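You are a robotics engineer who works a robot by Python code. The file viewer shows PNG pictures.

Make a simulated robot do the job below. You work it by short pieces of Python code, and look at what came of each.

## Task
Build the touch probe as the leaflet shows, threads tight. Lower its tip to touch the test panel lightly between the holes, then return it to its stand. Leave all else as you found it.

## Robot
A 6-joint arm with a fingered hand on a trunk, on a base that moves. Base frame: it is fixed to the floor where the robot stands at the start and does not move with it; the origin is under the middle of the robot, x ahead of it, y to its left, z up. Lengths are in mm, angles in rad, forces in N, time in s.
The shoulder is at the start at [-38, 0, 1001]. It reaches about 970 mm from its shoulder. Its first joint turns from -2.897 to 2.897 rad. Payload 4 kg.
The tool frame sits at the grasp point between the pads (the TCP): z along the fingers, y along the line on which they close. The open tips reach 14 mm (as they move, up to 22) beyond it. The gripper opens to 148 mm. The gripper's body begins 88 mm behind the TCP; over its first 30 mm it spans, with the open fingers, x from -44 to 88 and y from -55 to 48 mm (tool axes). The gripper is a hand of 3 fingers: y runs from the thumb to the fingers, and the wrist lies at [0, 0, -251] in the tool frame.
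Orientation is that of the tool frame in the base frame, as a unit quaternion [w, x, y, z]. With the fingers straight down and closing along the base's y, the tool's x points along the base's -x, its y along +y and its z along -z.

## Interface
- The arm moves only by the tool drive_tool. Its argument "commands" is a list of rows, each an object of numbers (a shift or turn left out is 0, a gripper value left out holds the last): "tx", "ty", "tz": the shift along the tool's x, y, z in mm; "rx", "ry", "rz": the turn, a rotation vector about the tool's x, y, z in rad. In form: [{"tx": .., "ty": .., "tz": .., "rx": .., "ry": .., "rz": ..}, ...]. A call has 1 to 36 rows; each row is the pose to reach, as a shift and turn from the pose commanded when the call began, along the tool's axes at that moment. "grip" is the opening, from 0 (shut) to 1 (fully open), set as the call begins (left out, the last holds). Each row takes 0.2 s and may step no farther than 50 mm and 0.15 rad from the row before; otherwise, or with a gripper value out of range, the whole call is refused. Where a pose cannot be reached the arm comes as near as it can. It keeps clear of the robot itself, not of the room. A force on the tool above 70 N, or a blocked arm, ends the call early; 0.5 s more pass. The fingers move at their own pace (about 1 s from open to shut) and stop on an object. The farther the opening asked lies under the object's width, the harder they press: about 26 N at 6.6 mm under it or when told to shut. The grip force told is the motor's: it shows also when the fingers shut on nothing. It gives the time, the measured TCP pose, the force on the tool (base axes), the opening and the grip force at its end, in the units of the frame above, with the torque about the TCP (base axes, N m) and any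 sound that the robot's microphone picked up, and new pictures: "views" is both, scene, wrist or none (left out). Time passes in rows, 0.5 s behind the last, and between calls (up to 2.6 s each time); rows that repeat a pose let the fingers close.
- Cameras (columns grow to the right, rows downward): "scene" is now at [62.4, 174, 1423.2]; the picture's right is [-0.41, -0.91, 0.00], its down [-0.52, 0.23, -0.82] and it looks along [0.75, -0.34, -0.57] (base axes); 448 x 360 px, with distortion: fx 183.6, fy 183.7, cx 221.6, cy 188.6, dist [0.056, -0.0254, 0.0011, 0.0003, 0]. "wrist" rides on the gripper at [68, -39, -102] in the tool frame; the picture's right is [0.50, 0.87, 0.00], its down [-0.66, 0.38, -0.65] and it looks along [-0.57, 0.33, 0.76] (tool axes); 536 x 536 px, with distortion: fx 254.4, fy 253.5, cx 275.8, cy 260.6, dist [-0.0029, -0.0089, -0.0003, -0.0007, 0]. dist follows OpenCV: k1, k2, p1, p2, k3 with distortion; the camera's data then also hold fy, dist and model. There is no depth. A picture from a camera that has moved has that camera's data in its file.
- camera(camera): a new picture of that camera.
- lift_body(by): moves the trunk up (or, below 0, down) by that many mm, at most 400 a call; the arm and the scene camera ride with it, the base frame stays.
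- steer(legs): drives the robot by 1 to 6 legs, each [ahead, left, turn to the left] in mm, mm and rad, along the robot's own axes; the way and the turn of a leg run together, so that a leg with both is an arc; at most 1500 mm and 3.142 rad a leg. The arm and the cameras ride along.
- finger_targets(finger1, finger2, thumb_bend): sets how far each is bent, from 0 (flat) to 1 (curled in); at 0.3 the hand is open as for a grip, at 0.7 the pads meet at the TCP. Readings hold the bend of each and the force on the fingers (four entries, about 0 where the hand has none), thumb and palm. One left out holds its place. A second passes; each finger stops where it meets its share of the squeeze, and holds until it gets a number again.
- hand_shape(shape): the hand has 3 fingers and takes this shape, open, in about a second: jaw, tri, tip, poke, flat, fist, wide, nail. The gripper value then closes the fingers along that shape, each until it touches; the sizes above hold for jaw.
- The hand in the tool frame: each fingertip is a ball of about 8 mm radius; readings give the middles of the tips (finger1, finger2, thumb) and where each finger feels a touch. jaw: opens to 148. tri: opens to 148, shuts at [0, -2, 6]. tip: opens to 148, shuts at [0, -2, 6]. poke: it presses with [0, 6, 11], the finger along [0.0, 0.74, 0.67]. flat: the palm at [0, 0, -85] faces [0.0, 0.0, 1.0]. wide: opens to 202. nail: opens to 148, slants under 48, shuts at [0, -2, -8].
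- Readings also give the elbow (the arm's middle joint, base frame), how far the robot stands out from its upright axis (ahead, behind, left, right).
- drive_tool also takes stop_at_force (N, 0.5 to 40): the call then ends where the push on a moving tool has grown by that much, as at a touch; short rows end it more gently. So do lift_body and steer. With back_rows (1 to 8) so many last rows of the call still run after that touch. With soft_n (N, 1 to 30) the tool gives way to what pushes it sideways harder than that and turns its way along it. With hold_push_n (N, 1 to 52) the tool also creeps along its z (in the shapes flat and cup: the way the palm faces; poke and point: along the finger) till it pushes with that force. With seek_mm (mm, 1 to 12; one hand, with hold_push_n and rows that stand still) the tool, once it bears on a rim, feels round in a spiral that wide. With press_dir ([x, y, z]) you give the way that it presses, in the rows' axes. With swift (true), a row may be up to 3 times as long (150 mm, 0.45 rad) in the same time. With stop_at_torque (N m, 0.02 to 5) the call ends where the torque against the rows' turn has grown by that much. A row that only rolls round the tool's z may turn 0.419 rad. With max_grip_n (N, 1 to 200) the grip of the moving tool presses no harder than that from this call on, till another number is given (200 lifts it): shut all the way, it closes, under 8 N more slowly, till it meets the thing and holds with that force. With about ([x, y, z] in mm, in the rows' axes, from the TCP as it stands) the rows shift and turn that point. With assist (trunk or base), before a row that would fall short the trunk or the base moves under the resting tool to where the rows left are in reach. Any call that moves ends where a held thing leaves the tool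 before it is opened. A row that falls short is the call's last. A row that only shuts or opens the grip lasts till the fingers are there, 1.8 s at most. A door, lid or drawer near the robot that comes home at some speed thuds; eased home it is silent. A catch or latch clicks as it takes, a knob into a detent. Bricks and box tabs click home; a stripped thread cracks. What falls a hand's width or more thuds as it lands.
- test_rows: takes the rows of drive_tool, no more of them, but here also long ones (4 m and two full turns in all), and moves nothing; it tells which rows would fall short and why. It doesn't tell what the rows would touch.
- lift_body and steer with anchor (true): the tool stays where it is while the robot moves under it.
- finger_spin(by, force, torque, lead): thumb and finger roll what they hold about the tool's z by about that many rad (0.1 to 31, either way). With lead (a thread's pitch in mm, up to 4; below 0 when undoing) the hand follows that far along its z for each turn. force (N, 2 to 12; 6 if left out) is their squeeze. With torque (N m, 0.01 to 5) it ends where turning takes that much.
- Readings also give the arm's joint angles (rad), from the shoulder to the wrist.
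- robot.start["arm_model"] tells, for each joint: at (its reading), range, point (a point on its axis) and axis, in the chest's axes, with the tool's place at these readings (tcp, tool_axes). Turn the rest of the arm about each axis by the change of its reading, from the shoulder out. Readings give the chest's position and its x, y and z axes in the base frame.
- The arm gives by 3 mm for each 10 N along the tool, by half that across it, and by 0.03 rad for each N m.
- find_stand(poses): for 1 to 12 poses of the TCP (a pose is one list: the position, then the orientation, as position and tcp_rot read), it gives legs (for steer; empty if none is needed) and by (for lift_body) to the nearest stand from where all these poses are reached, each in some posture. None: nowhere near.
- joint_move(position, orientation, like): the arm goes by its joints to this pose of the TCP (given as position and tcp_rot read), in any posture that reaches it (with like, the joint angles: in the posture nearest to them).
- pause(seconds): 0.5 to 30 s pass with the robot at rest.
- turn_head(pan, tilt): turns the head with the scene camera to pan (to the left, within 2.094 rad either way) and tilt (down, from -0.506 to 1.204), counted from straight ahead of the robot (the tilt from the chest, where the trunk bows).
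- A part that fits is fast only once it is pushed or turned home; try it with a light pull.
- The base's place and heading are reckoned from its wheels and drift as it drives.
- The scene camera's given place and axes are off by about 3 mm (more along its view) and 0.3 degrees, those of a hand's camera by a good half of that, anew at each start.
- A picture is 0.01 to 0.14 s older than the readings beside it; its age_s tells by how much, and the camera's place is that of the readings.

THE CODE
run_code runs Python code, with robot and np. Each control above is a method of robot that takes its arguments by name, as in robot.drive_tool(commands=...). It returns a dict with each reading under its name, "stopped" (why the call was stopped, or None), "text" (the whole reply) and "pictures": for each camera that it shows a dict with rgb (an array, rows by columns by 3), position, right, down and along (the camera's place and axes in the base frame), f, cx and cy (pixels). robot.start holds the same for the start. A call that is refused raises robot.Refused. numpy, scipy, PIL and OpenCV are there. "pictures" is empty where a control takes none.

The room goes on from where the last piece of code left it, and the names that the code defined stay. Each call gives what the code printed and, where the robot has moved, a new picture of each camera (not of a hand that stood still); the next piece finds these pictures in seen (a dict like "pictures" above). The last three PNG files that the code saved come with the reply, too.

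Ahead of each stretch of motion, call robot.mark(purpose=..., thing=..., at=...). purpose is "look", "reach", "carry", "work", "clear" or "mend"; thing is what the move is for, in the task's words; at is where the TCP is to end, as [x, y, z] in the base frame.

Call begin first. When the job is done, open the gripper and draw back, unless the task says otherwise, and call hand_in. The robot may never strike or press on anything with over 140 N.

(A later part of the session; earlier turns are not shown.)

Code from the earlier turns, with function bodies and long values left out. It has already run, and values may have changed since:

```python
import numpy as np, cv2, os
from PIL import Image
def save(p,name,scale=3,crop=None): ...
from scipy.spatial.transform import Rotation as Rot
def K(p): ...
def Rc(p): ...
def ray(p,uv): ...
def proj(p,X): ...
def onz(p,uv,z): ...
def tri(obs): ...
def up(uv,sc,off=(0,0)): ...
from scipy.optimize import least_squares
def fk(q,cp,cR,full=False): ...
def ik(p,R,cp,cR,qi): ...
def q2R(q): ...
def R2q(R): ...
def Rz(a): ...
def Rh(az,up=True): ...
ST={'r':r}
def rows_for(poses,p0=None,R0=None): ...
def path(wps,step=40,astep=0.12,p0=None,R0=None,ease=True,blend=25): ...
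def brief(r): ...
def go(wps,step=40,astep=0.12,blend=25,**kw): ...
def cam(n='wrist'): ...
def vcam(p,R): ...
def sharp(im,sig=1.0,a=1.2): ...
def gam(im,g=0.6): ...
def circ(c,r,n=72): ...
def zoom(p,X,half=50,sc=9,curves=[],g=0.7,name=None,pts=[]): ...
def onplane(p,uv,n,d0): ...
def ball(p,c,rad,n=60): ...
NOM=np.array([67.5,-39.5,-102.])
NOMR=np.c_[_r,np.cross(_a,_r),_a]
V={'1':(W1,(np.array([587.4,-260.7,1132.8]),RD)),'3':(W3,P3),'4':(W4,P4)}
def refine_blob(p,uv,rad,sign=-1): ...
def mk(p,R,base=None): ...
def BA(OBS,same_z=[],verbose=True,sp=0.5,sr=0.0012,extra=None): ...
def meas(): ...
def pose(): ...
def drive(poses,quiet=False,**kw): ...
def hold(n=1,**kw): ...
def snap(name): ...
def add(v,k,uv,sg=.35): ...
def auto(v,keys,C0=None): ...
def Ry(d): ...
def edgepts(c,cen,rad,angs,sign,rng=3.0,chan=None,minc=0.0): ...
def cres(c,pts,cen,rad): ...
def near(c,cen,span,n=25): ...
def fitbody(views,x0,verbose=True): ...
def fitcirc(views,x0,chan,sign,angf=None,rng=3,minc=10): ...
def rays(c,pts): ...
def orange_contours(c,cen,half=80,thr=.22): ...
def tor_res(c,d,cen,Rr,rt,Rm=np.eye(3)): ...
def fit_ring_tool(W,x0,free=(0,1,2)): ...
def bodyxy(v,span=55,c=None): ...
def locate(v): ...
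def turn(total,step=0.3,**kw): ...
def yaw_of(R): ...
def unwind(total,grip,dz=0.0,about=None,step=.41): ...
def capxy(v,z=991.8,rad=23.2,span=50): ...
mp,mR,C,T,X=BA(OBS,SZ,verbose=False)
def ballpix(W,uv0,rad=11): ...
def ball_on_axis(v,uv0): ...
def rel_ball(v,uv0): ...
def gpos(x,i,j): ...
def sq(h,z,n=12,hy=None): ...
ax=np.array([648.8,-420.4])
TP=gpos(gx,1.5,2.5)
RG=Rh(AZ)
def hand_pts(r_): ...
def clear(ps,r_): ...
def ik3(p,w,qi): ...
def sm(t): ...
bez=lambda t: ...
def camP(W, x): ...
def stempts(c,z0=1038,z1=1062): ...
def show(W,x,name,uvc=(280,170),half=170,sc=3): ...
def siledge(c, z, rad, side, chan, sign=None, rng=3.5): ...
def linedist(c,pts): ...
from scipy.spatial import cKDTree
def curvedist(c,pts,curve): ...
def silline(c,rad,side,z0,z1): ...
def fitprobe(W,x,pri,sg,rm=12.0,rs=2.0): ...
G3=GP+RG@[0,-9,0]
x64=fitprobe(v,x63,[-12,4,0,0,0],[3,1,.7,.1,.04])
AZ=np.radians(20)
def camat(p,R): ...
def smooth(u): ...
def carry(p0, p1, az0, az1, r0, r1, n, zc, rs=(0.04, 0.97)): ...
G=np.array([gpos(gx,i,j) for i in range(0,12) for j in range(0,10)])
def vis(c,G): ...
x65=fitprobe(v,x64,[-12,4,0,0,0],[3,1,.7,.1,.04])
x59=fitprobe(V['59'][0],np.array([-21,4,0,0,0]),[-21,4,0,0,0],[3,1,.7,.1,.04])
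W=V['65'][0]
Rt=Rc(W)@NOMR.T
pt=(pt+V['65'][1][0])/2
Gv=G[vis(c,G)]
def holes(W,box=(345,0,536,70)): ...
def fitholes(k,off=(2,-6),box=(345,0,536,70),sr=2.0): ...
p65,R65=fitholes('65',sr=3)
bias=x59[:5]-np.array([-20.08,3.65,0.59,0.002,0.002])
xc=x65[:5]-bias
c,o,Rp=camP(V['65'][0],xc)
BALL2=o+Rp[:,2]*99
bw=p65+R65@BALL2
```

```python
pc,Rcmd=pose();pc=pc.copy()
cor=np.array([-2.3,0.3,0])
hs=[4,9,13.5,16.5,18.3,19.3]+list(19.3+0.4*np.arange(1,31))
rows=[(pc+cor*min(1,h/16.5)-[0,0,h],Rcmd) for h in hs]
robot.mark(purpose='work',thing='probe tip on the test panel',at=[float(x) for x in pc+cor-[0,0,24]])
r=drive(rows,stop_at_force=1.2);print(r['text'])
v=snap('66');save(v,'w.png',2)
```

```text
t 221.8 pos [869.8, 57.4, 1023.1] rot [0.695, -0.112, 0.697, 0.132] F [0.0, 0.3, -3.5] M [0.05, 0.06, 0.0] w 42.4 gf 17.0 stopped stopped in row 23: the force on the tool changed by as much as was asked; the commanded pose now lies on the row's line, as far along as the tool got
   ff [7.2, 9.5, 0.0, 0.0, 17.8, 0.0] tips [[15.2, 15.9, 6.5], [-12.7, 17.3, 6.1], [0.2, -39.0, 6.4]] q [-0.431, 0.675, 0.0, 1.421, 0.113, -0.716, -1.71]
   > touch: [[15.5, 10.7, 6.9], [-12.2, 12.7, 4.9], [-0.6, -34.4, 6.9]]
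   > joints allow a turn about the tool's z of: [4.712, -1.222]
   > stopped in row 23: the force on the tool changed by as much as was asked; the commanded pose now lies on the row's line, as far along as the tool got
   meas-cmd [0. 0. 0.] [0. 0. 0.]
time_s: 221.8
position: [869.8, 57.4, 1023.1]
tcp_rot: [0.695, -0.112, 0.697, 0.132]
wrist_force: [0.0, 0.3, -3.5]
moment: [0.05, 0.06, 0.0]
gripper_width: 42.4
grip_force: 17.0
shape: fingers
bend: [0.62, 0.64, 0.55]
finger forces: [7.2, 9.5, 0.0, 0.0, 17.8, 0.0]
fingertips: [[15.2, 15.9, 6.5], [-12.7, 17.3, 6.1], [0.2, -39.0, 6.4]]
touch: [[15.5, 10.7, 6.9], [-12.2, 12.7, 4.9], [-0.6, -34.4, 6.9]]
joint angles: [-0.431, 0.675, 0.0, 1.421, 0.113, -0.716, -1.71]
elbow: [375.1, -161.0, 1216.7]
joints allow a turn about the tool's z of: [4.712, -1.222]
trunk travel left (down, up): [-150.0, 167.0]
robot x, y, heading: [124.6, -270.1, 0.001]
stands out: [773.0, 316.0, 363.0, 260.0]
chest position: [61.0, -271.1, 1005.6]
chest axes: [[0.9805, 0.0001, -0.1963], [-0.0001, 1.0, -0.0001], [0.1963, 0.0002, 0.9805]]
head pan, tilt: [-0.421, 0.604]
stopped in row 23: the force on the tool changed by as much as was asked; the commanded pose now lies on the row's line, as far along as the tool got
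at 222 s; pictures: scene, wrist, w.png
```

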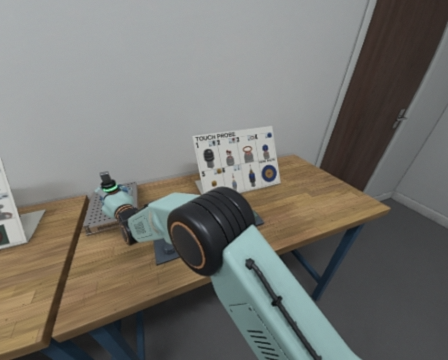

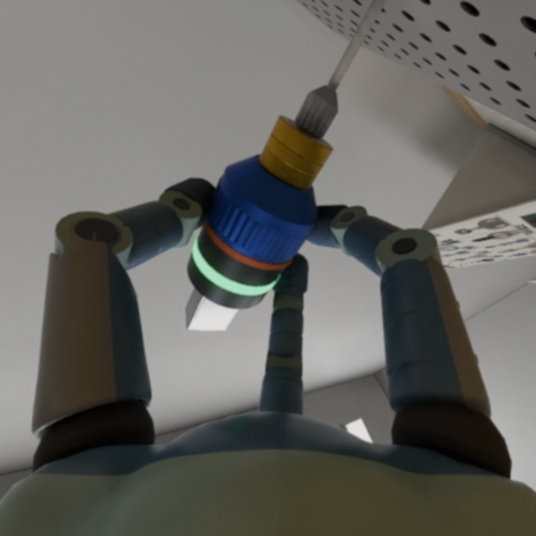

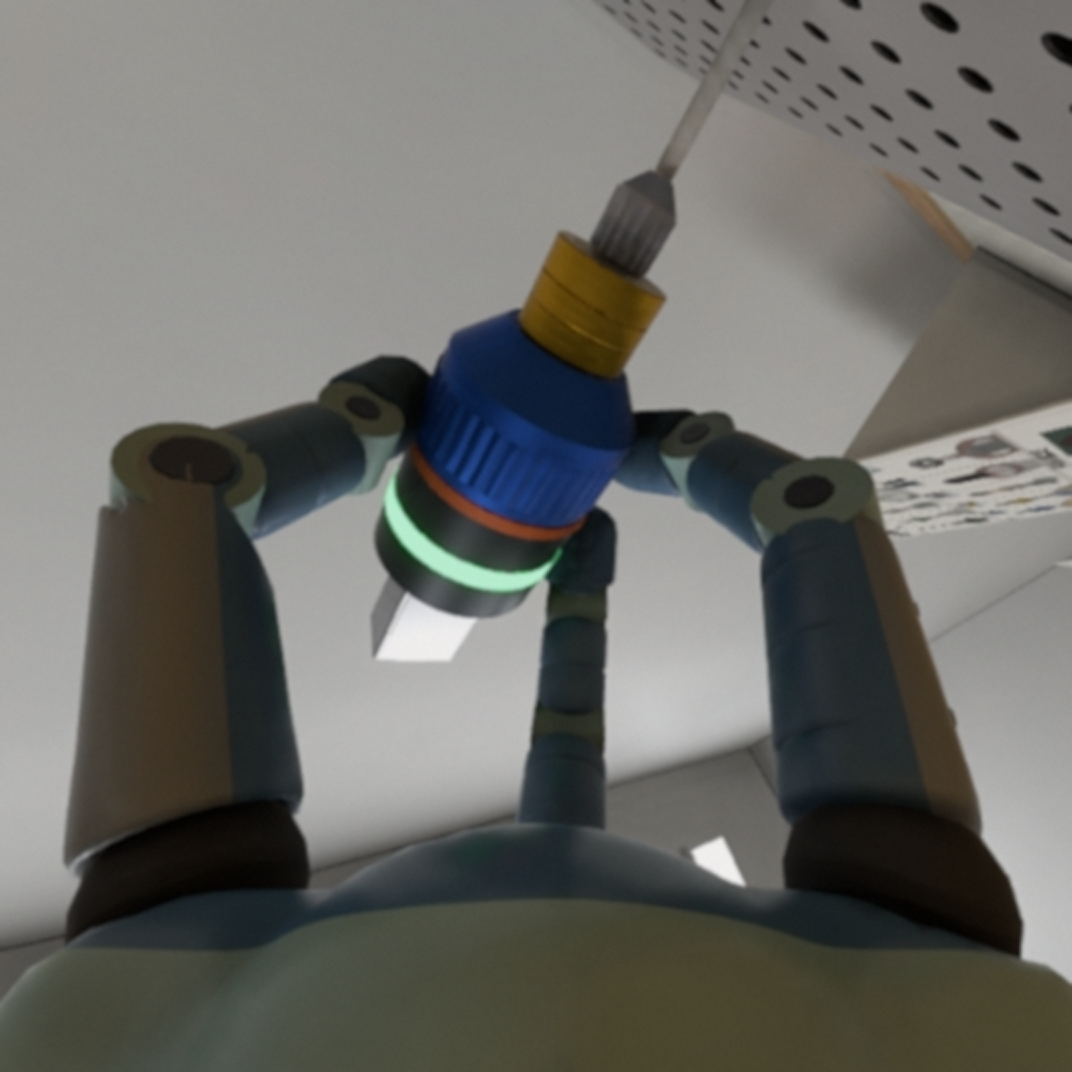

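```python
p66,R66=fitholes('66',off=(3,-4),box=(345,0,536,125),sr=3)
bw=p66+R66@(BALL2+[1.5,0,0]);print(p66,'ball',bw,'minus TP',bw-TP,'nearest hole',np.linalg.norm((G-bw)[:,:2],axis=1).min())
ST['cmd']=(np.r_[(pc+cor)[:2],1023.0],Rcmd)
pa=pose()[0].copy()
B1=G3+[0,0,46]
def back(pa,pb,n):
    out=[(pa+[0,0,5],Rcmd),(pa+[0,0,15],Rcmd)]
    L=carry(pa+[0,0,15],pb,AZ,np.radians(-16),-np.pi+0.025,0,n,lambda t:55*np.sin(np.pi*t**0.9)**0.8 if t<1-1e-9 else 0,rs=(0,1))
    return out+L
L=back(pa,B1,29)
pp,RR=pose()
for p,R in L:
    tip=p+R@[104,-16,3];sh=p+R@[-80,-8,3]
    print(np.round(p),'step',round(np.linalg.norm(p-pp),1),round(Rot.from_matrix(RR.T@R).magnitude(),3),'tip',np.round(tip),'shank',np.round(sh));pp,RR=p,R
print(robot.test_rows(commands=rows_for(L))['text'])
```

```text
33 shift [0.239 0.13  1.806 0.176 3.744 3.808] rms px 0.5810617273849683 sd [0.111 0.152 0.065 0.754 0.475 0.597]
[ 868.917   57.451 1024.604] ball [877.6    45.998 924.024] minus TP [-0.893  0.755  3.497] nearest hole 12.108099774804362
[ 869.   56. 1028.] step 5.0 0.0 tip [877.  45. 924.] shank [ 875.   48. 1108.]
[ 869.   56. 1038.] step 10.0 0.0 tip [877.  45. 934.] shank [ 875.   48. 1118.]
[ 866.   50. 1044.] step 9.1 0.042 tip [872.  42. 939.] shank [ 873.   38. 1123.]
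[ 861.   38. 1050.] step 14.5 0.078 tip [864.  38. 945.] shank [ 870.   21. 1128.]
[ 853.   21. 1057.] step 19.3 0.107 tip [853.  32. 952.] shank [ 864.   -4. 1132.]
[ 844.    3. 1063.] step 21.1 0.119 tip [841.  25. 960.] shank [ 857.  -31. 1135.]
[ 836.  -15. 1068.] step 20.8 0.119 tip [830.  18. 968.] shank [ 850.  -57. 1135.]
[ 827.  -33. 1072.] step 20.6 0.119 tip [820.  11. 977.] shank [ 842.  -83. 1134.]
[ 819.  -52. 1076.] step 20.5 0.119 tip [810.   4. 987.] shank [ 834. -108. 1131.]
[ 810.  -70. 1079.] step 20.4 0.119 tip [801.  -4. 997.] shank [ 825. -133. 1127.]
[ 802.  -88. 1081.] step 20.3 0.119 tip [ 792.  -13. 1007.] shank [ 816. -156. 1121.]
[ 793. -106. 1082.] step 20.2 0.119 tip [ 784.  -23. 1018.] shank [ 806. -179. 1114.]
[ 784. -125. 1083.] step 20.2 0.119 tip [ 777.  -35. 1029.] shank [ 796. -201. 1106.]
[ 776. -143. 1084.] step 20.2 0.119 tip [ 770.  -47. 1041.] shank [ 786. -221. 1098.]
[ 767. -161. 1084.] step 20.2 0.119 tip [ 763.  -61. 1052.] shank [ 776. -241. 1088.]
[ 759. -179. 1083.] step 20.2 0.119 tip [ 757.  -76. 1063.] shank [ 765. -259. 1078.]
[ 750. -198. 1081.] step 20.2 0.119 tip [ 751.  -93. 1074.] shank [ 755. -277. 1067.]
[ 742. -216. 1079.] step 20.3 0.119 tip [ 745. -111. 1084.] shank [ 744. -293. 1056.]
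[ 733. -234. 1077.] step 20.3 0.119 tip [ 739. -130. 1094.] shank [ 734. -308. 1045.]
[ 725. -252. 1074.] step 20.4 0.119 tip [ 733. -151. 1103.] shank [ 724. -322. 1033.]
[ 716. -271. 1070.] step 20.5 0.119 tip [ 726. -174. 1111.] shank [ 714. -335. 1022.]
[ 707. -289. 1066.] step 20.5 0.119 tip [ 719. -198. 1118.] shank [ 705. -347. 1011.]
[ 699. -307. 1062.] step 20.6 0.119 tip [ 712. -223. 1124.] shank [ 696. -358. 1000.]
[ 690. -325. 1057.] step 20.7 0.119 tip [ 704. -249. 1128.] shank [ 687. -369.  989.]
[ 682. -344. 1052.] step 20.9 0.119 tip [ 696. -277. 1132.] shank [ 679. -379.  979.]
[ 673. -362. 1046.] step 21.0 0.119 tip [ 687. -305. 1133.] shank [ 671. -389.  970.]
[ 665. -380. 1040.] step 21.1 0.119 tip [ 678. -334. 1133.] shank [ 664. -398.  961.]
[ 656. -398. 1033.] step 21.3 0.119 tip [ 668. -363. 1131.] shank [ 657. -407.  953.]
[ 649. -414. 1026.] step 18.3 0.101 tip [ 659. -389. 1128.] shank [ 652. -415.  946.]
[ 644. -425. 1021.] step 13.2 0.072 tip [ 652. -407. 1124.] shank [ 648. -421.  940.]
[ 641. -430. 1017.] step 7.1 0.036 tip [ 648. -416. 1121.] shank [ 646. -423.  937.]
every row is in reach
fingertips at the last pose, as now bent (base frame): [[643.0, -447.0, 1031.0], [642.0, -448.0, 1004.0], [658.0, -394.0, 1016.0]]
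at 222 s; pictures: scene, wrist
```

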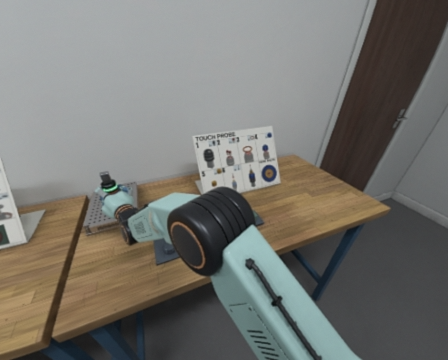

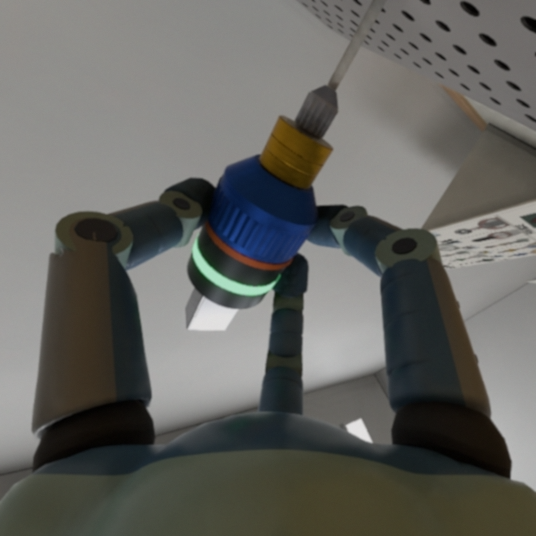

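```python
B1=G3+[0,0,43]+RG@[0,-1,0]
L=back(pa,B1,29)
robot.mark(purpose='carry',thing='touch probe',at=[float(x) for x in B1])
r=drive(L);print(r['bend'])
v=snap('67');x67=fitprobe(v,x64,[-12,4,0,0,0],[3,1,.7,.1,.04]);print(x67[:5]-bias)
save(v,'w.png',2)
zoom(v,(195,335),70,7,[],name='b.png');
```

```text
t 228.5 pos [640.8, -428.0, 1011.4] rot [0.1, 0.699, -0.098, 0.702] F [0.8, 0.2, -4.2] M [-0.03, 0.03, -0.02] w 41.9 gf 17.1 stopped None
   ff [7.7, 9.1, 0.1, 0.0, 17.3, 0.0] tips [[14.8, 16.7, 7.6], [-12.7, 17.3, 6.1], [0.0, -37.6, 7.0]] q [0.281, 0.218, 0.0, 2.431, 0.005, -1.274, 1.621]
   > touch: [[15.5, 11.3, 7.2], [-12.5, 12.1, 5.8], [-0.1, -34.9, 7.0]]
   > joints allow a turn about the tool's z of: [1.396, -4.538]
   meas-cmd [-0.542  1.334 -2.6  ] [-3.39  -3.806 -1.543]
[0.63, 0.64, 0.55]
fit [-12.062, 3.1, 1.827, -0.043, 0.012, 12.016, 1.528] cost 94.82 [25, 25, 25] [8, 8] [20, 19]
[-11.181   3.587   0.648  -0.032   0.066]
zoom origin (125, 265) scale 7
at 228 s; pictures: scene, wrist, w.png, b.png
```

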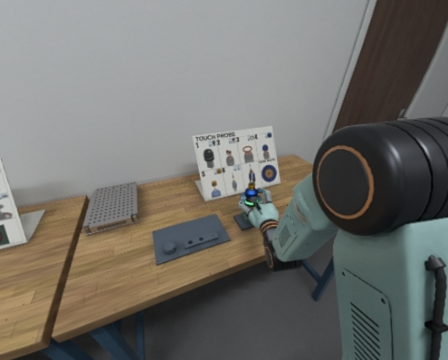

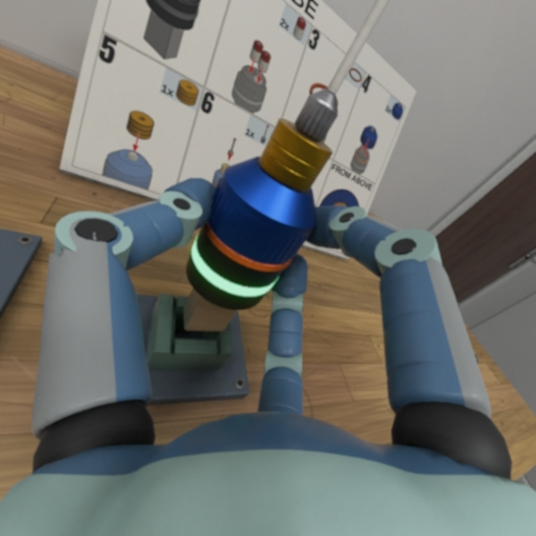

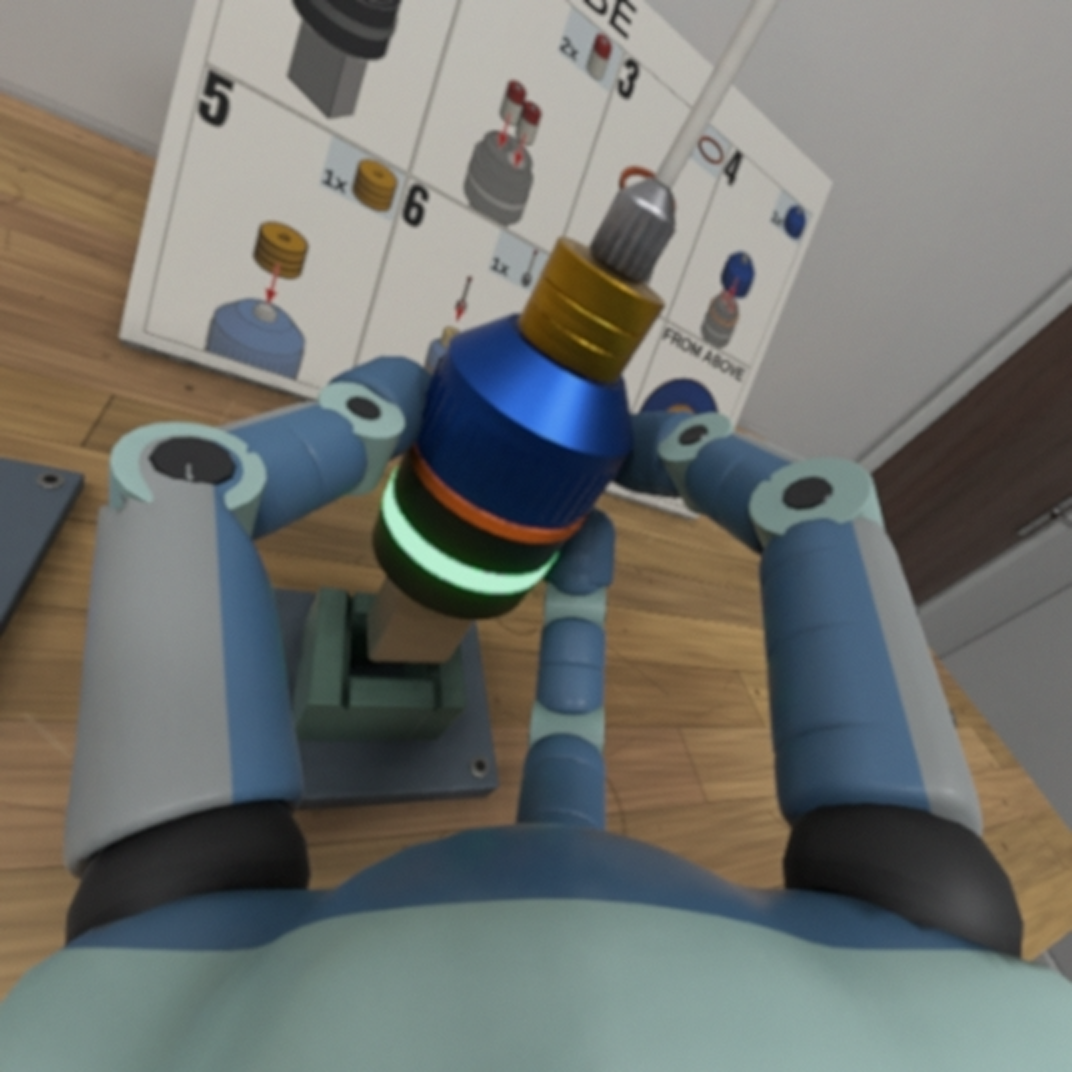

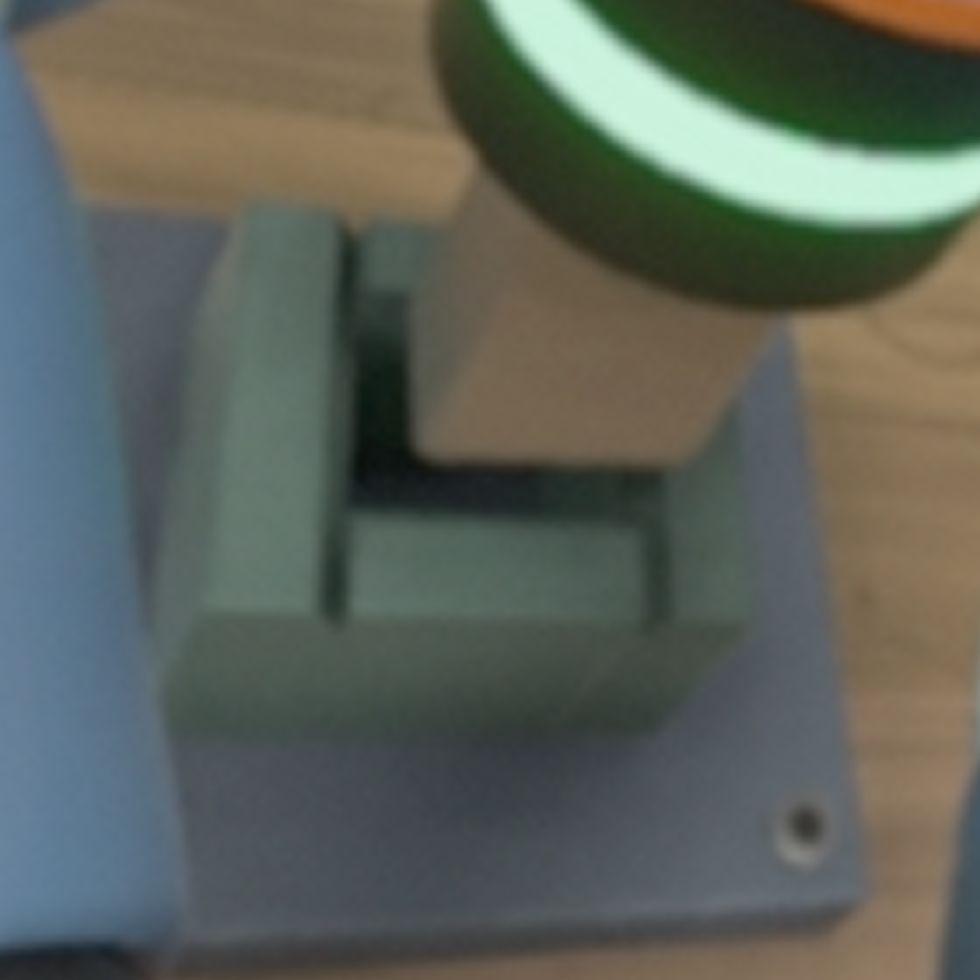

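```python
W=V['67'][0];Rt=Rc(W)@NOMR.T;pt=W['position']-Rt@NOM;c=mk(pt+Rt@mp,Rt@mR,W)
for k in('sFR','sBL','sFL','sBR','tFR','tBR'): print(k,X[k],proj(c,X[k])[0])
auto('67',['sFR','tBR']);p67,R67=locate('67');c=C['67']
z2=lambda u,v:np.array([125+(u+.5)/7-.5,265+(v+.5)/7-.5])
sock={'nearwall in L':(350,513),'nearwall in R':(640,522),'nearwall out L':(345,618),'nearwall out R':(648,622),'left in near':(320,614),'left in far':(340,210),'left out near':(205,612),'left out far':(250,205),'right in near':(668,624),'right out near':(748,626),'farwall in':(380,293),'farwall out':(380,218)}
Ra=Rz(np.radians(-2))
for k,u in sock.items(): print(k,(Ra.T@(onz(c,z2(*u),919)-np.r_[ax,919]))[:2])
zb=p67[2]-80+.3
for k,u in {'NL':(420,463),'NR':(685,466),'FL':(408,315)}.items(): print(k,[np.round((Ra.T@(onz(c,z2(*u),z)-np.r_[ax,z]))[:2],2) for z in(zb-1,zb,zb+1)])
```

```text
sFR [ 615.716 -460.619  893.753] [238.633 379.778]
sBL [ 682.405 -379.005  893.761] [129.099 297.466]
sFL [ 618.586 -376.733  893.763] [112.468 383.65 ]
sBR [ 679.534 -462.846  893.785] [230.427 309.477]
tFR [ 596.153 -299.949  889.58 ] [-88.789 442.728]
tBR [ 730.137 -304.438  889.549] [ 23.915 237.271]
67 sFR [239.69 382.22] [1.05 2.44]
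67 tBR [ 24.8  239.08] [0.88 1.81]
located 67 [ 641.167 -428.387 1012.23 ] cost 2.754540639626149
nearwall in L [-11.375  14.598]
nearwall in R [-10.69  -13.771]
nearwall out L [-21.601  14.604]
nearwall out R [-21.27  -13.902]
left in near [-21.286  16.763]
left in far [23.102 17.071]
left out near [-21.377  26.268]
left out far [22.203 25.891]
right in near [-21.426 -15.954]
right out near [-21.438 -24.455]
farwall in [13.326 12.666]
farwall out [22.764 12.97 ]
NL [array([-12.9 ,  11.86]), array([-13.47,  12.15]), array([-14.04,  12.43])]
NR [array([-11.3 , -13.44]), array([-11.89, -12.98]), array([-12.47, -12.53])]
FL [array([ 2.54, 13.26]), array([ 1.87, 13.54]), array([ 1.19, 13.81])]
at 228 s; pictures: none, as the robot has not moved
```

```python
ims=[zoom(V[k][0],(200,325),45,11,[],g=0.6) for k in('64','65','67')]
for im,n in zip(ims,'abc'): Image.fromarray(im).save(n+'.png')
W=V['64'][0];Rt=Rc(W)@NOMR.T;pt=W['position']-Rt@NOM
auto('64',['sFR','tBR']);p64,R64=locate('64')
```

```text
zoom origin (155, 280) scale 11
zoom origin (155, 280) scale 11
zoom origin (155, 280) scale 11
64 sFR [232.69 386.16] [0.08 2.8 ]
64 tBR [ 20.15 243.99] [-0.4  2.7]
located 64 [ 642.058 -431.512 1018.571] cost 3.4908050163942814
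at 228 s; pictures: a.png, b.png, c.png
```

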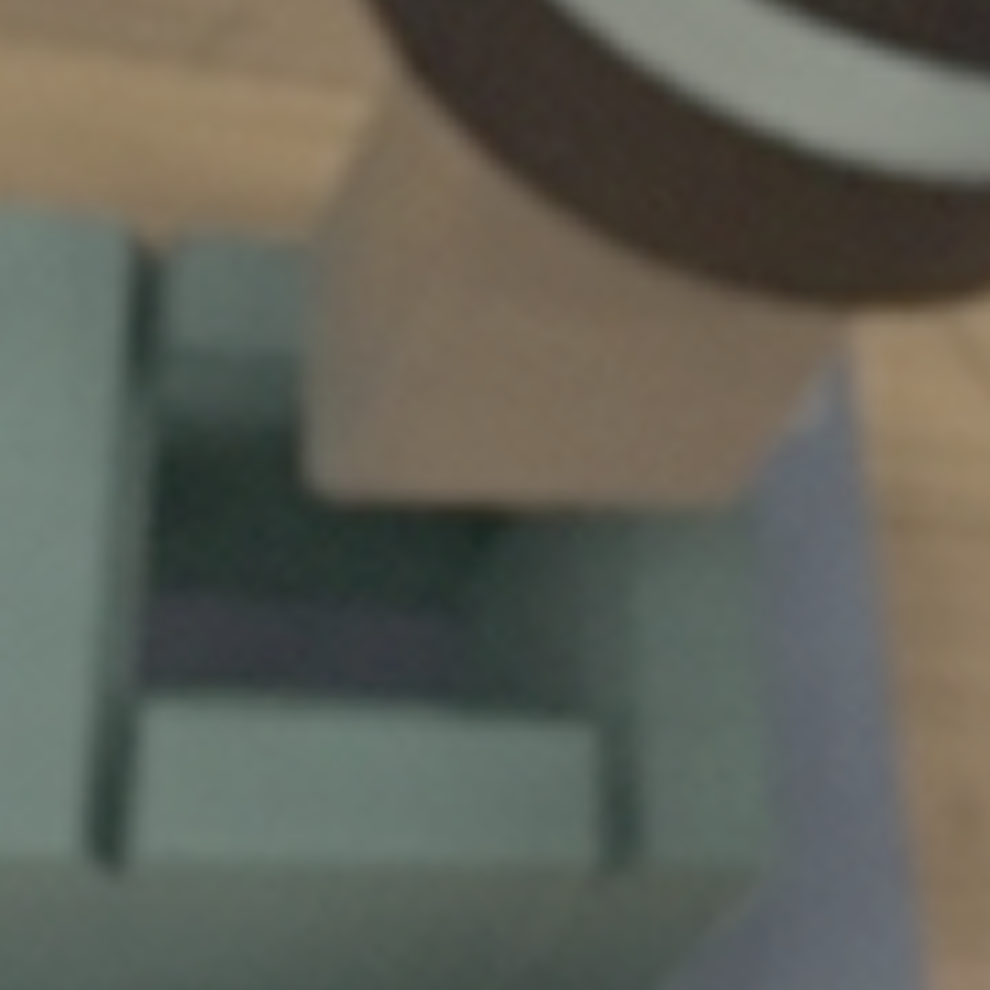

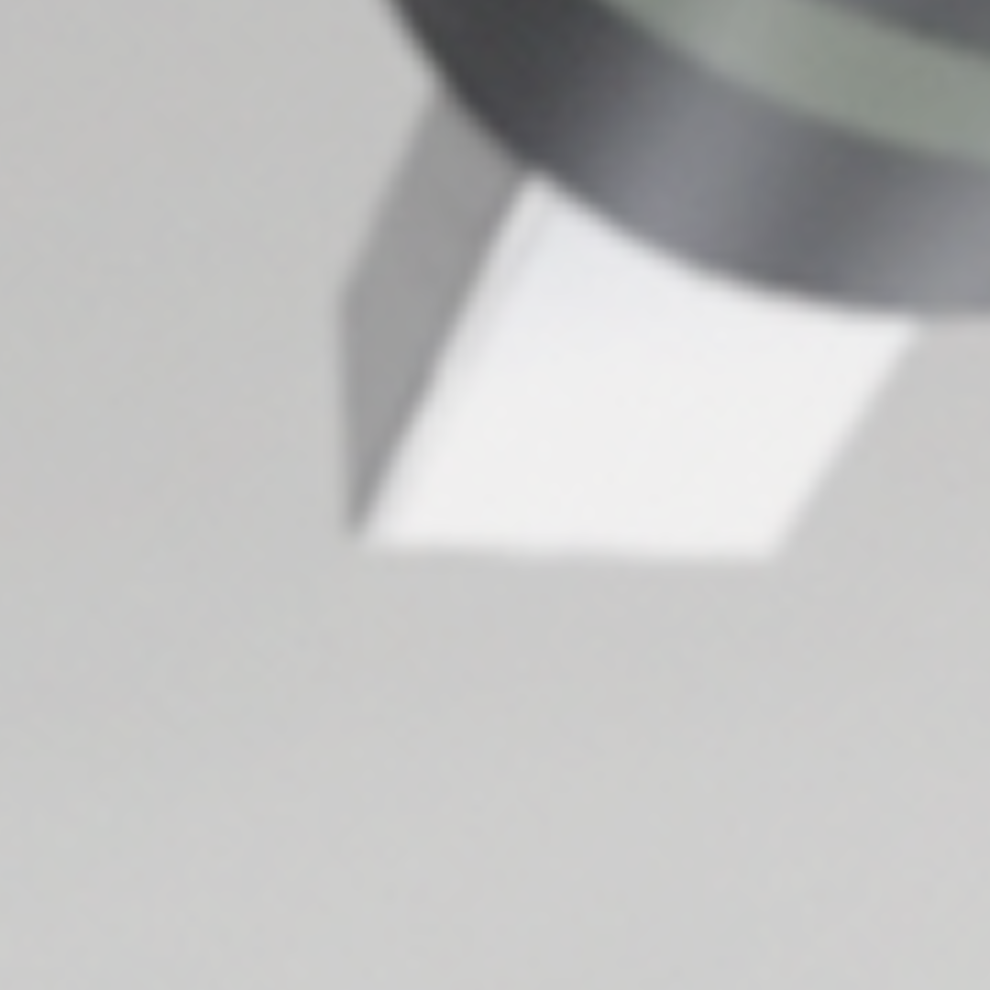

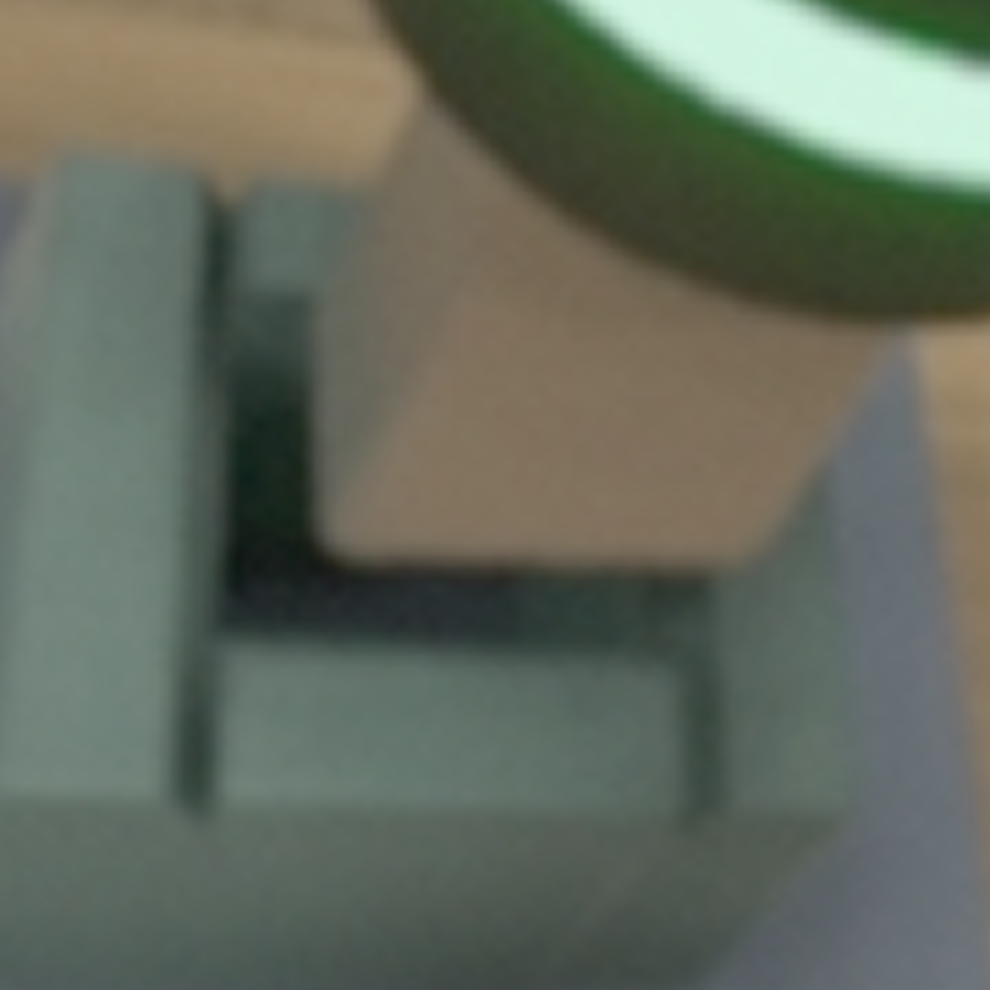

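```python
z3=lambda u,v:np.array([155+(u+.5)/11-.5,280+(v+.5)/11-.5])
SH={'64':[(312,497),(735,507),(305,255)],'67':[(325,560),(755,567),(312,310)],'65':[(355,545),(775,557),(340,300)]}
for k,p in(('64',p64),('67',p67)):
    z=p[2]-80+.4
    print(k,[np.round((Ra.T@(onz(C[k],z3(*u),z)-np.r_[ax,z]))[:2],2).tolist() for u in SH[k]])
# O-ring edges, cap edge, body end, module and stem silhouettes; heights calibrated on view 59 (probe standing free)
def feats(W,x,h):
    c,o,Rp=camP(W,x)
    E=[edgepts(c,[0,0,h[0]],23.4,near(c,[0,0,0],55),+1,3,[1,0,-1]),   # cap -> ring
       edgepts(c,[0,0,h[1]],23.4,near(c,[0,0,0],50),-1,3,[1,-.6,-.4]),   # ring -> body
       edgepts(c,[0,0,h[2]],23.2,near(c,[0,0,0],45),-1,3,[-1,0,1]),     # cone -> wall
       edgepts(c,[0,0,h[3]],12.0,near(c,[0,0,0],55),+1,3.5,[-1,0,1])]     # module -> cap
    M={s:[p for z in np.arange(1006,1018,1.5) for p in [siledge(c,z,12,s,None,rng=4)] if p is not None] for s in(1,-1)}
    S={s:[p for z in np.arange(1040,1064,1.0) for p in [siledge(c,z,1.9,s,None,rng=3)] if p is not None] for s in(1,-1)}
    return E,M,S
RAD=[23.4,23.4,23.2,12.0]
def resid(W,x,h,F):
    c,o,Rp=camP(W,x);E,M,S=F
    return np.concatenate([curvedist(c,e,circ([0,0,z],r,200))/.7 for e,z,r in zip(E,h,RAD)]+[curvedist(c,M[s],silline(c,h[4],s,1000,1025))/.5 for s in(1,-1)]+[curvedist(c,S[s],silline(c,1.9,s,1030,1070))/1 for s in(1,-1)])
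h=np.array([968.,964,991.8,1001.3,12.]);x=np.array([-20.6,3.65,.59,.002,.002]);W=V['59'][0]
for it in range(3):
    F=feats(W,x,h);so=least_squares(lambda q:resid(W,np.r_[q[5],x[1:3],q[6],x[4]],q[:5],F),np.r_[h,x[0],x[3]],loss='soft_l1',x_scale=[1]*6+[.02]);h=so.x[:5];x[0],x[3]=so.x[5:]
print(h,x,so.cost,[len(e) for e in F[0]])
def shank(x,d):
    # corners of the shank's end in the probe frame; d=[half y, half x, z, yaw]
    return np.array([Rz(d[3])@[-d[1],d[0],0],Rz(d[3])@[-d[1],-d[0],0],Rz(d[3])@[d[1],d[0],0]])+[0,0,d[2]]
ks=['64','67'];xs={'64':np.array([-11.5,3.5,.3,-.02,.01]),'67':np.array([-11.2,3.6,.6,-.035,.06])};d=np.array([12.5,8,891,.3,.3])
for it in range(3):
    Fs={k:feats(V[k][0],xs[k],h) for k in ks}
    def f(q):
        out=[]
        for i,k in enumerate(ks):
            x=q[5*i:5*i+5];W=V[k][0];c,o,Rp=camP(W,x)
            out+=[resid(W,x,h,Fs[k]),((proj(c,shank(x,np.r_[q[10:13],q[13+i]]))-[z3(*u) for u in SH[k]])/.3).ravel()]
        return np.r_[np.concatenate(out),(q[12]-891)/.7]
    so=least_squares(f,np.r_[xs['64'],xs['67'],d],loss='soft_l1',f_scale=1.5,x_scale=[1,1,1,.02,.02]*2+[1,1,1,.05,.05]);xs={'64':so.x[:5],'67':so.x[5:10]};d=so.x[10:]
print(xs,d,so.cost)
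for i,k in enumerate(ks):
    c,o,Rp=camP(V[k][0],xs[k]);p,R=T[k];Rw=R@Rp@Rz(d[3+i]);print(k,'axis',Rw[:,2],'yaw',np.degrees(np.arctan2(Rw[1,0],Rw[0,0])),'end',p+R@(o+Rp[:,2]*(d[2]-971))-np.r_[ax,0],'grip',p+R@o-np.r_[ax,0])
```

```text
64 [[-8.8, 10.19], [-7.1, -15.59], [7.73, 11.04]]
67 [[-13.37, 12.47], [-11.86, -13.49], [3.24, 13.56]]
[ 969.684  965.056  990.912 1000.683   12.314] [-20.787   3.65    0.59   -0.001   0.002] 11.96204304277098 [25, 25, 25, 25]
{'64': array([-12.316,   3.305,   0.677,  -0.019,   0.004]), '67': array([-11.969,   3.196,   1.307,  -0.033,   0.056])} [ 12.743   8.28  892.214   0.288   0.285] 71.4064201505235
64 axis [0.008 0.021 1.   ] yaw 0.6357094576883339 end [ -0.848  -1.829 940.442] grip [  -0.198   -0.165 1019.208]
67 axis [0.058 0.021 0.998] yaw 0.21843315954511752 end [ -5.871   0.99  934.886] grip [  -1.262    2.639 1013.52 ]
at 228 s; pictures: none, as the robot has not moved
```

```python
pc,Rc0=pose();pc=pc.copy()
c,o,Rp=camP(V['67'][0],xs['67']);a=T['67'][1]@Rp[:,2]
w=np.cross(a,[0,0,1.]);dR=Rz(np.radians(-2.2))@Rot.from_rotvec(w).as_matrix();wv=Rot.from_matrix(dR).as_rotvec()
g0=pc+Rc0@o;sh=np.array([1.5,-2.4,0])
def at(h):
    s=min(1,h/9);R=Rot.from_rotvec(wv*s).as_matrix()@Rc0
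    return (g0+sh*s-[0,0,h]-R@o,R)
hs=[1.5,4,7,9.5,12,14,16,18,20.5,23.5,27,30.5,34,37,39,40.2,41.1,41.9,42.7,43.5,44.3,45.1,45.9,46.7,47.5]
rows=[at(h) for h in hs]
print(robot.test_rows(commands=rows_for(rows))['text'])
robot.mark(purpose='carry',thing='touch probe',at=[float(x) for x in at(42.5)[0]])
r=drive(rows,stop_at_force=5);print(r['bend'])
v=snap('68');save(v,'w.png',2)
```

```text
every row is in reach
fingertips at the last pose, as now bent (base frame): [[643.0, -449.0, 980.0], [644.0, -449.0, 953.0], [661.0, -397.0, 967.0]]
t 233.9 pos [641.9, -429.3, 969.3] rot [0.099, 0.679, -0.119, 0.717] F [-0.4, -0.3, -1.6] M [-0.01, 0.0, 0.02] w 41.9 gf 17.2 stopped stopped in row 25: the force on the tool changed by as much as was asked; the commanded pose now lies on the row's line, as far along as the tool got
   ff [7.1, 9.3, 0.0, 0.0, 17.3, 0.1] tips [[14.8, 16.7, 7.6], [-12.7, 17.3, 6.1], [0.0, -37.6, 7.0]] q [0.251, 0.389, 0.0, 2.412, 0.068, -1.468, 1.646]
   > touch: [[14.7, 11.5, 7.5], [-11.5, 11.8, 4.8], [-0.4, -34.6, 7.2]]
   > joints allow a turn about the tool's z of: [1.222, -4.538]
   > stopped in row 25: the force on the tool changed by as much as was asked; the commanded pose now lies on the row's line, as far along as the tool got
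   meas-cmd [0. 0. 0.] [0. 0. 0.]
[0.62, 0.64, 0.55]
at 234 s; pictures: scene, wrist, w.png
```

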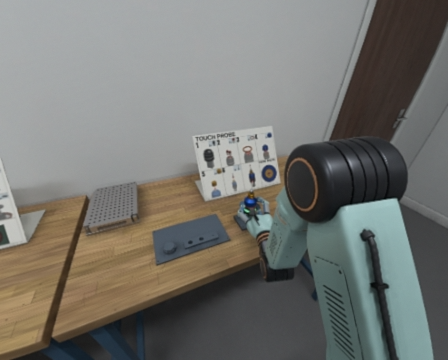

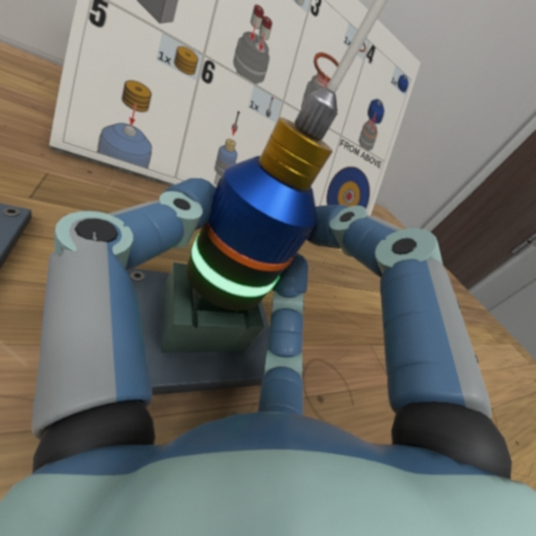

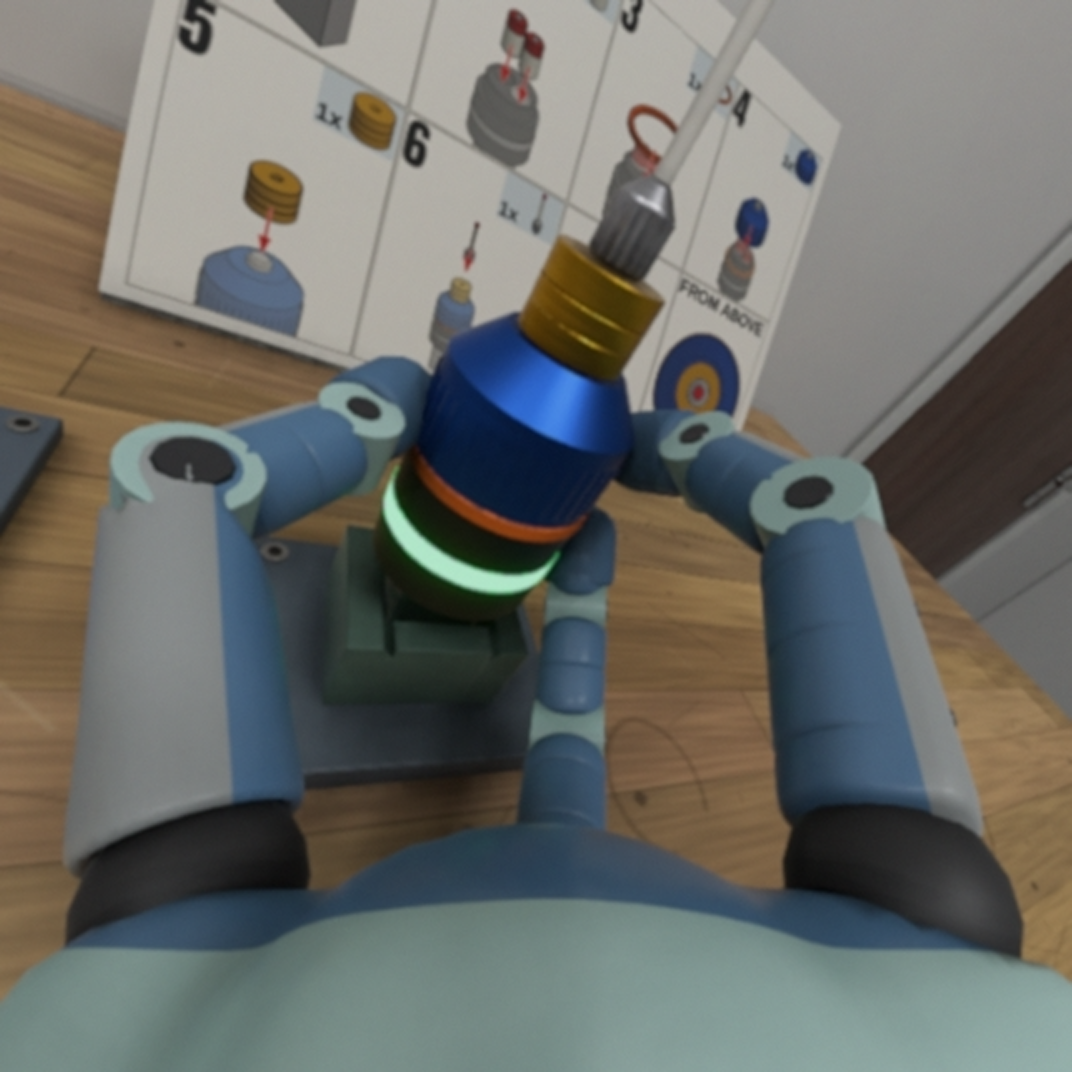

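```python
pe,Re=at(44.0);ST['cmd']=(pe,Re)
Rup=Rh(np.radians(-16))@Rot.from_rotvec([0,np.radians(-25),0]).as_matrix()
print('z axis at end',Rup[:,2])
E1=pe+RG@[22,-2,-30];E2=np.array([535.,-402,1090])
rows=[(pe,Re)]*3+path([(E1,Re),(E2,Rup)],step=28,astep=0.09,blend=15)
for p,R in rows: print(np.round(p),np.round(R.T@(np.r_[ax,p[2]]-p)))
t=robot.test_rows(commands=rows_for(rows))['text'];print(t)
if t.startswith('every row'):
    robot.mark(purpose='clear',thing='touch probe',at=[float(x) for x in E2])
    r=drive(rows,grip=0.74)
    v=snap('69');save(v,'w.png',2)
    s=cam('scene');save(s,'s.png',4,crop=(70,110,330,290))
```

```text
z axis at end [ 0.871 -0.25  -0.423]
[ 643. -431.  969.] [ -1. -12.   2.]
[ 643. -431.  969.] [ -1. -12.   2.]
[ 643. -431.  969.] [ -1. -12.   2.]
[ 630. -427.  979.] [ -1. -12.  16.]
[ 611. -421.  996.] [ -1. -12.  36.]
[ 597. -417. 1013.] [  3. -13.  51.]
[ 583. -414. 1031.] [  9. -13.  64.]
[ 569. -410. 1048.] [ 18. -14.  78.]
[ 555. -407. 1066.] [ 29. -14.  90.]
[ 541. -403. 1083.] [ 42. -14. 100.]
[ 535. -402. 1090.] [ 48. -14. 104.]
would fall short: row 7, 8, 9, 10 (row 7: joint 3 at its end (1 is at the shoulder); short by 21.0 mm and 0.07 rad; another posture of the arm reaches the last pose; with assist the robot looks for a place from which the rows are in reach)
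fingertips at the last pose, as now bent (base frame): [[542.0, -422.0, 1099.0], [530.0, -418.0, 1075.0], [551.0, -367.0, 1086.0]]
at 234 s; pictures: scene, wrist
```

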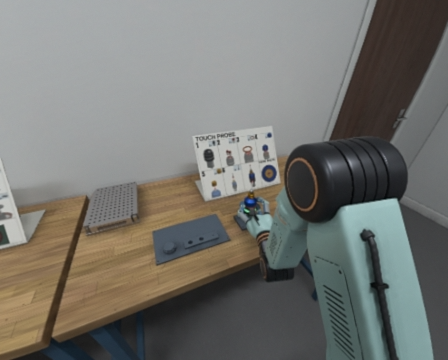

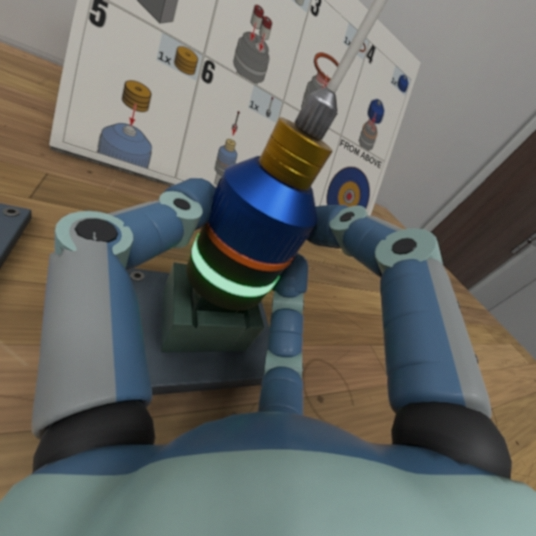

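```python
res=[]
for pit in(30,40,50):
  for xe,ze in((545,1100),(560,1100),(560,1130),(575,1100)):
    Ru=Rh(np.radians(-16))@Rot.from_rotvec([0,np.radians(-pit),0]).as_matrix()
    R1=Rh(np.radians(-17))@Rot.from_rotvec([0,np.radians(-4),0]).as_matrix()
    E1=pe+RG@[25,-2,-28];E2=np.array([xe,-431+(643-xe)*.28,ze])
    rows=[(pe,Re)]*3+path([(E1,R1),(E2,Ru)],step=28,astep=0.1,blend=15)
    t=robot.test_rows(commands=rows_for(rows))['text'];print(pit,xe,ze,len(rows),t[:110].split('\n')[0])
```

```text
30 545 1100 10 would fall short: row 10 (row 10: the arm can't take that pose from this posture; short by 6.0 mm and 0.017 ra
30 560 1100 10 would fall short: row 10 (row 10: the arm can't take that pose from this posture; short by 5.0 mm and 0.017 ra
30 560 1130 11 would fall short: row 11 (row 11: joint 6 at its end (1 is at the shoulder); short by 8.0 mm and 0.035 rad; an
30 575 1100 10 would fall short: row 10 (row 10: the arm can't take that pose from this posture; short by 5.0 mm and 0.017 ra
40 545 1100 12 would fall short: row 10, 11, 12 (row 10: the arm can't take that pose from this posture; short by 4.0 mm and 
40 560 1100 12 would fall short: row 10, 11, 12 (row 10: the arm can't take that pose from this posture; short by 4.0 mm and 
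40 560 1130 12 would fall short: row 10, 11, 12 (row 10: the arm can't take that pose from this posture; short by 8.0 mm and 
40 575 1100 12 would fall short: row 11, 12 (row 11: the arm can't take that pose from this posture; short by 16.0 mm and 0.0
50 545 1100 14 would fall short: row 11, 12, 13, 14 (row 11: the arm can't take that pose from this posture; short by 11.0 mm
50 560 1100 14 would fall short: row 11, 12, 13, 14 (row 11: the arm can't take that pose from this posture; short by 11.0 mm
50 560 1130 14 would fall short: row 11, 12, 13, 14 (row 11: the arm can't take that pose from this posture; short by 15.0 mm
50 575 1100 14 would fall short: row 11, 12, 13, 14 (row 11: the arm can't take that pose from this posture; short by 10.0 mm
at 234 s; pictures: scene, wrist
```

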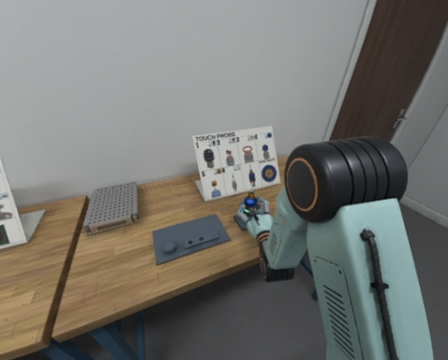

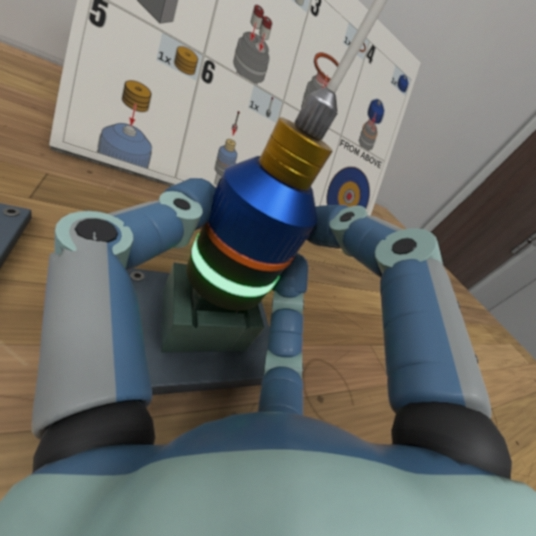

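```python
best=None
for pit,xe,ze in((24,550,1095),(22,555,1095),(22,560,1095),(20,565,1095),(20,575,1095),(16,585,1095)):
    Ru=Rh(np.radians(-16))@Rot.from_rotvec([0,np.radians(-pit),0]).as_matrix()
    R1=Rh(np.radians(-17))@Rot.from_rotvec([0,np.radians(-3),0]).as_matrix()
    E1=pe+RG@[25,-2,-28];E2=np.array([xe,-431+(643-xe)*.28,ze])
    rows=[(pe,Re)]*3+path([(E1,R1),(E2,Ru)],step=26,astep=0.08,blend=15)
    t=robot.test_rows(commands=rows_for(rows))['text'];print(pit,xe,ze,len(rows),t[:110].split('\n')[0])
    if t.startswith('every row'): best=rows;break
if best:
    robot.mark(purpose='clear',thing='touch probe',at=[float(x) for x in E2])
    r=drive(best,grip=0.74)
    v=snap('69');save(v,'w.png',2)
    s=cam('scene');save(s,'s.png',4,crop=(70,110,330,290))
```

```text
24 550 1095 11 every row is in reach
t 237.6 pos [550.5, -404.8, 1094.1] rot [0.077, 0.83, -0.114, 0.541] F [0.1, 0.1, -0.5] M [0.01, 0.0, -0.02] w 109.9 gf 0.0 stopped None
   ff [0.0, 0.0, 0.0, 0.0, 0.0, 0.1] tips [[53.5, 31.7, 6.4], [-54.0, 32.1, 6.3], [0.0, -63.1, 5.8]] q [0.34, -0.41, 0.0, 2.445, -0.316, -0.25, 1.911]
   > joints allow a turn about the tool's z of: [1.047, -4.887]
   meas-cmd [ 0.5   0.16 -0.9 ] [-5.393 -2.615  3.355]
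at 238 s; pictures: scene, wrist, w.png, s.png
```

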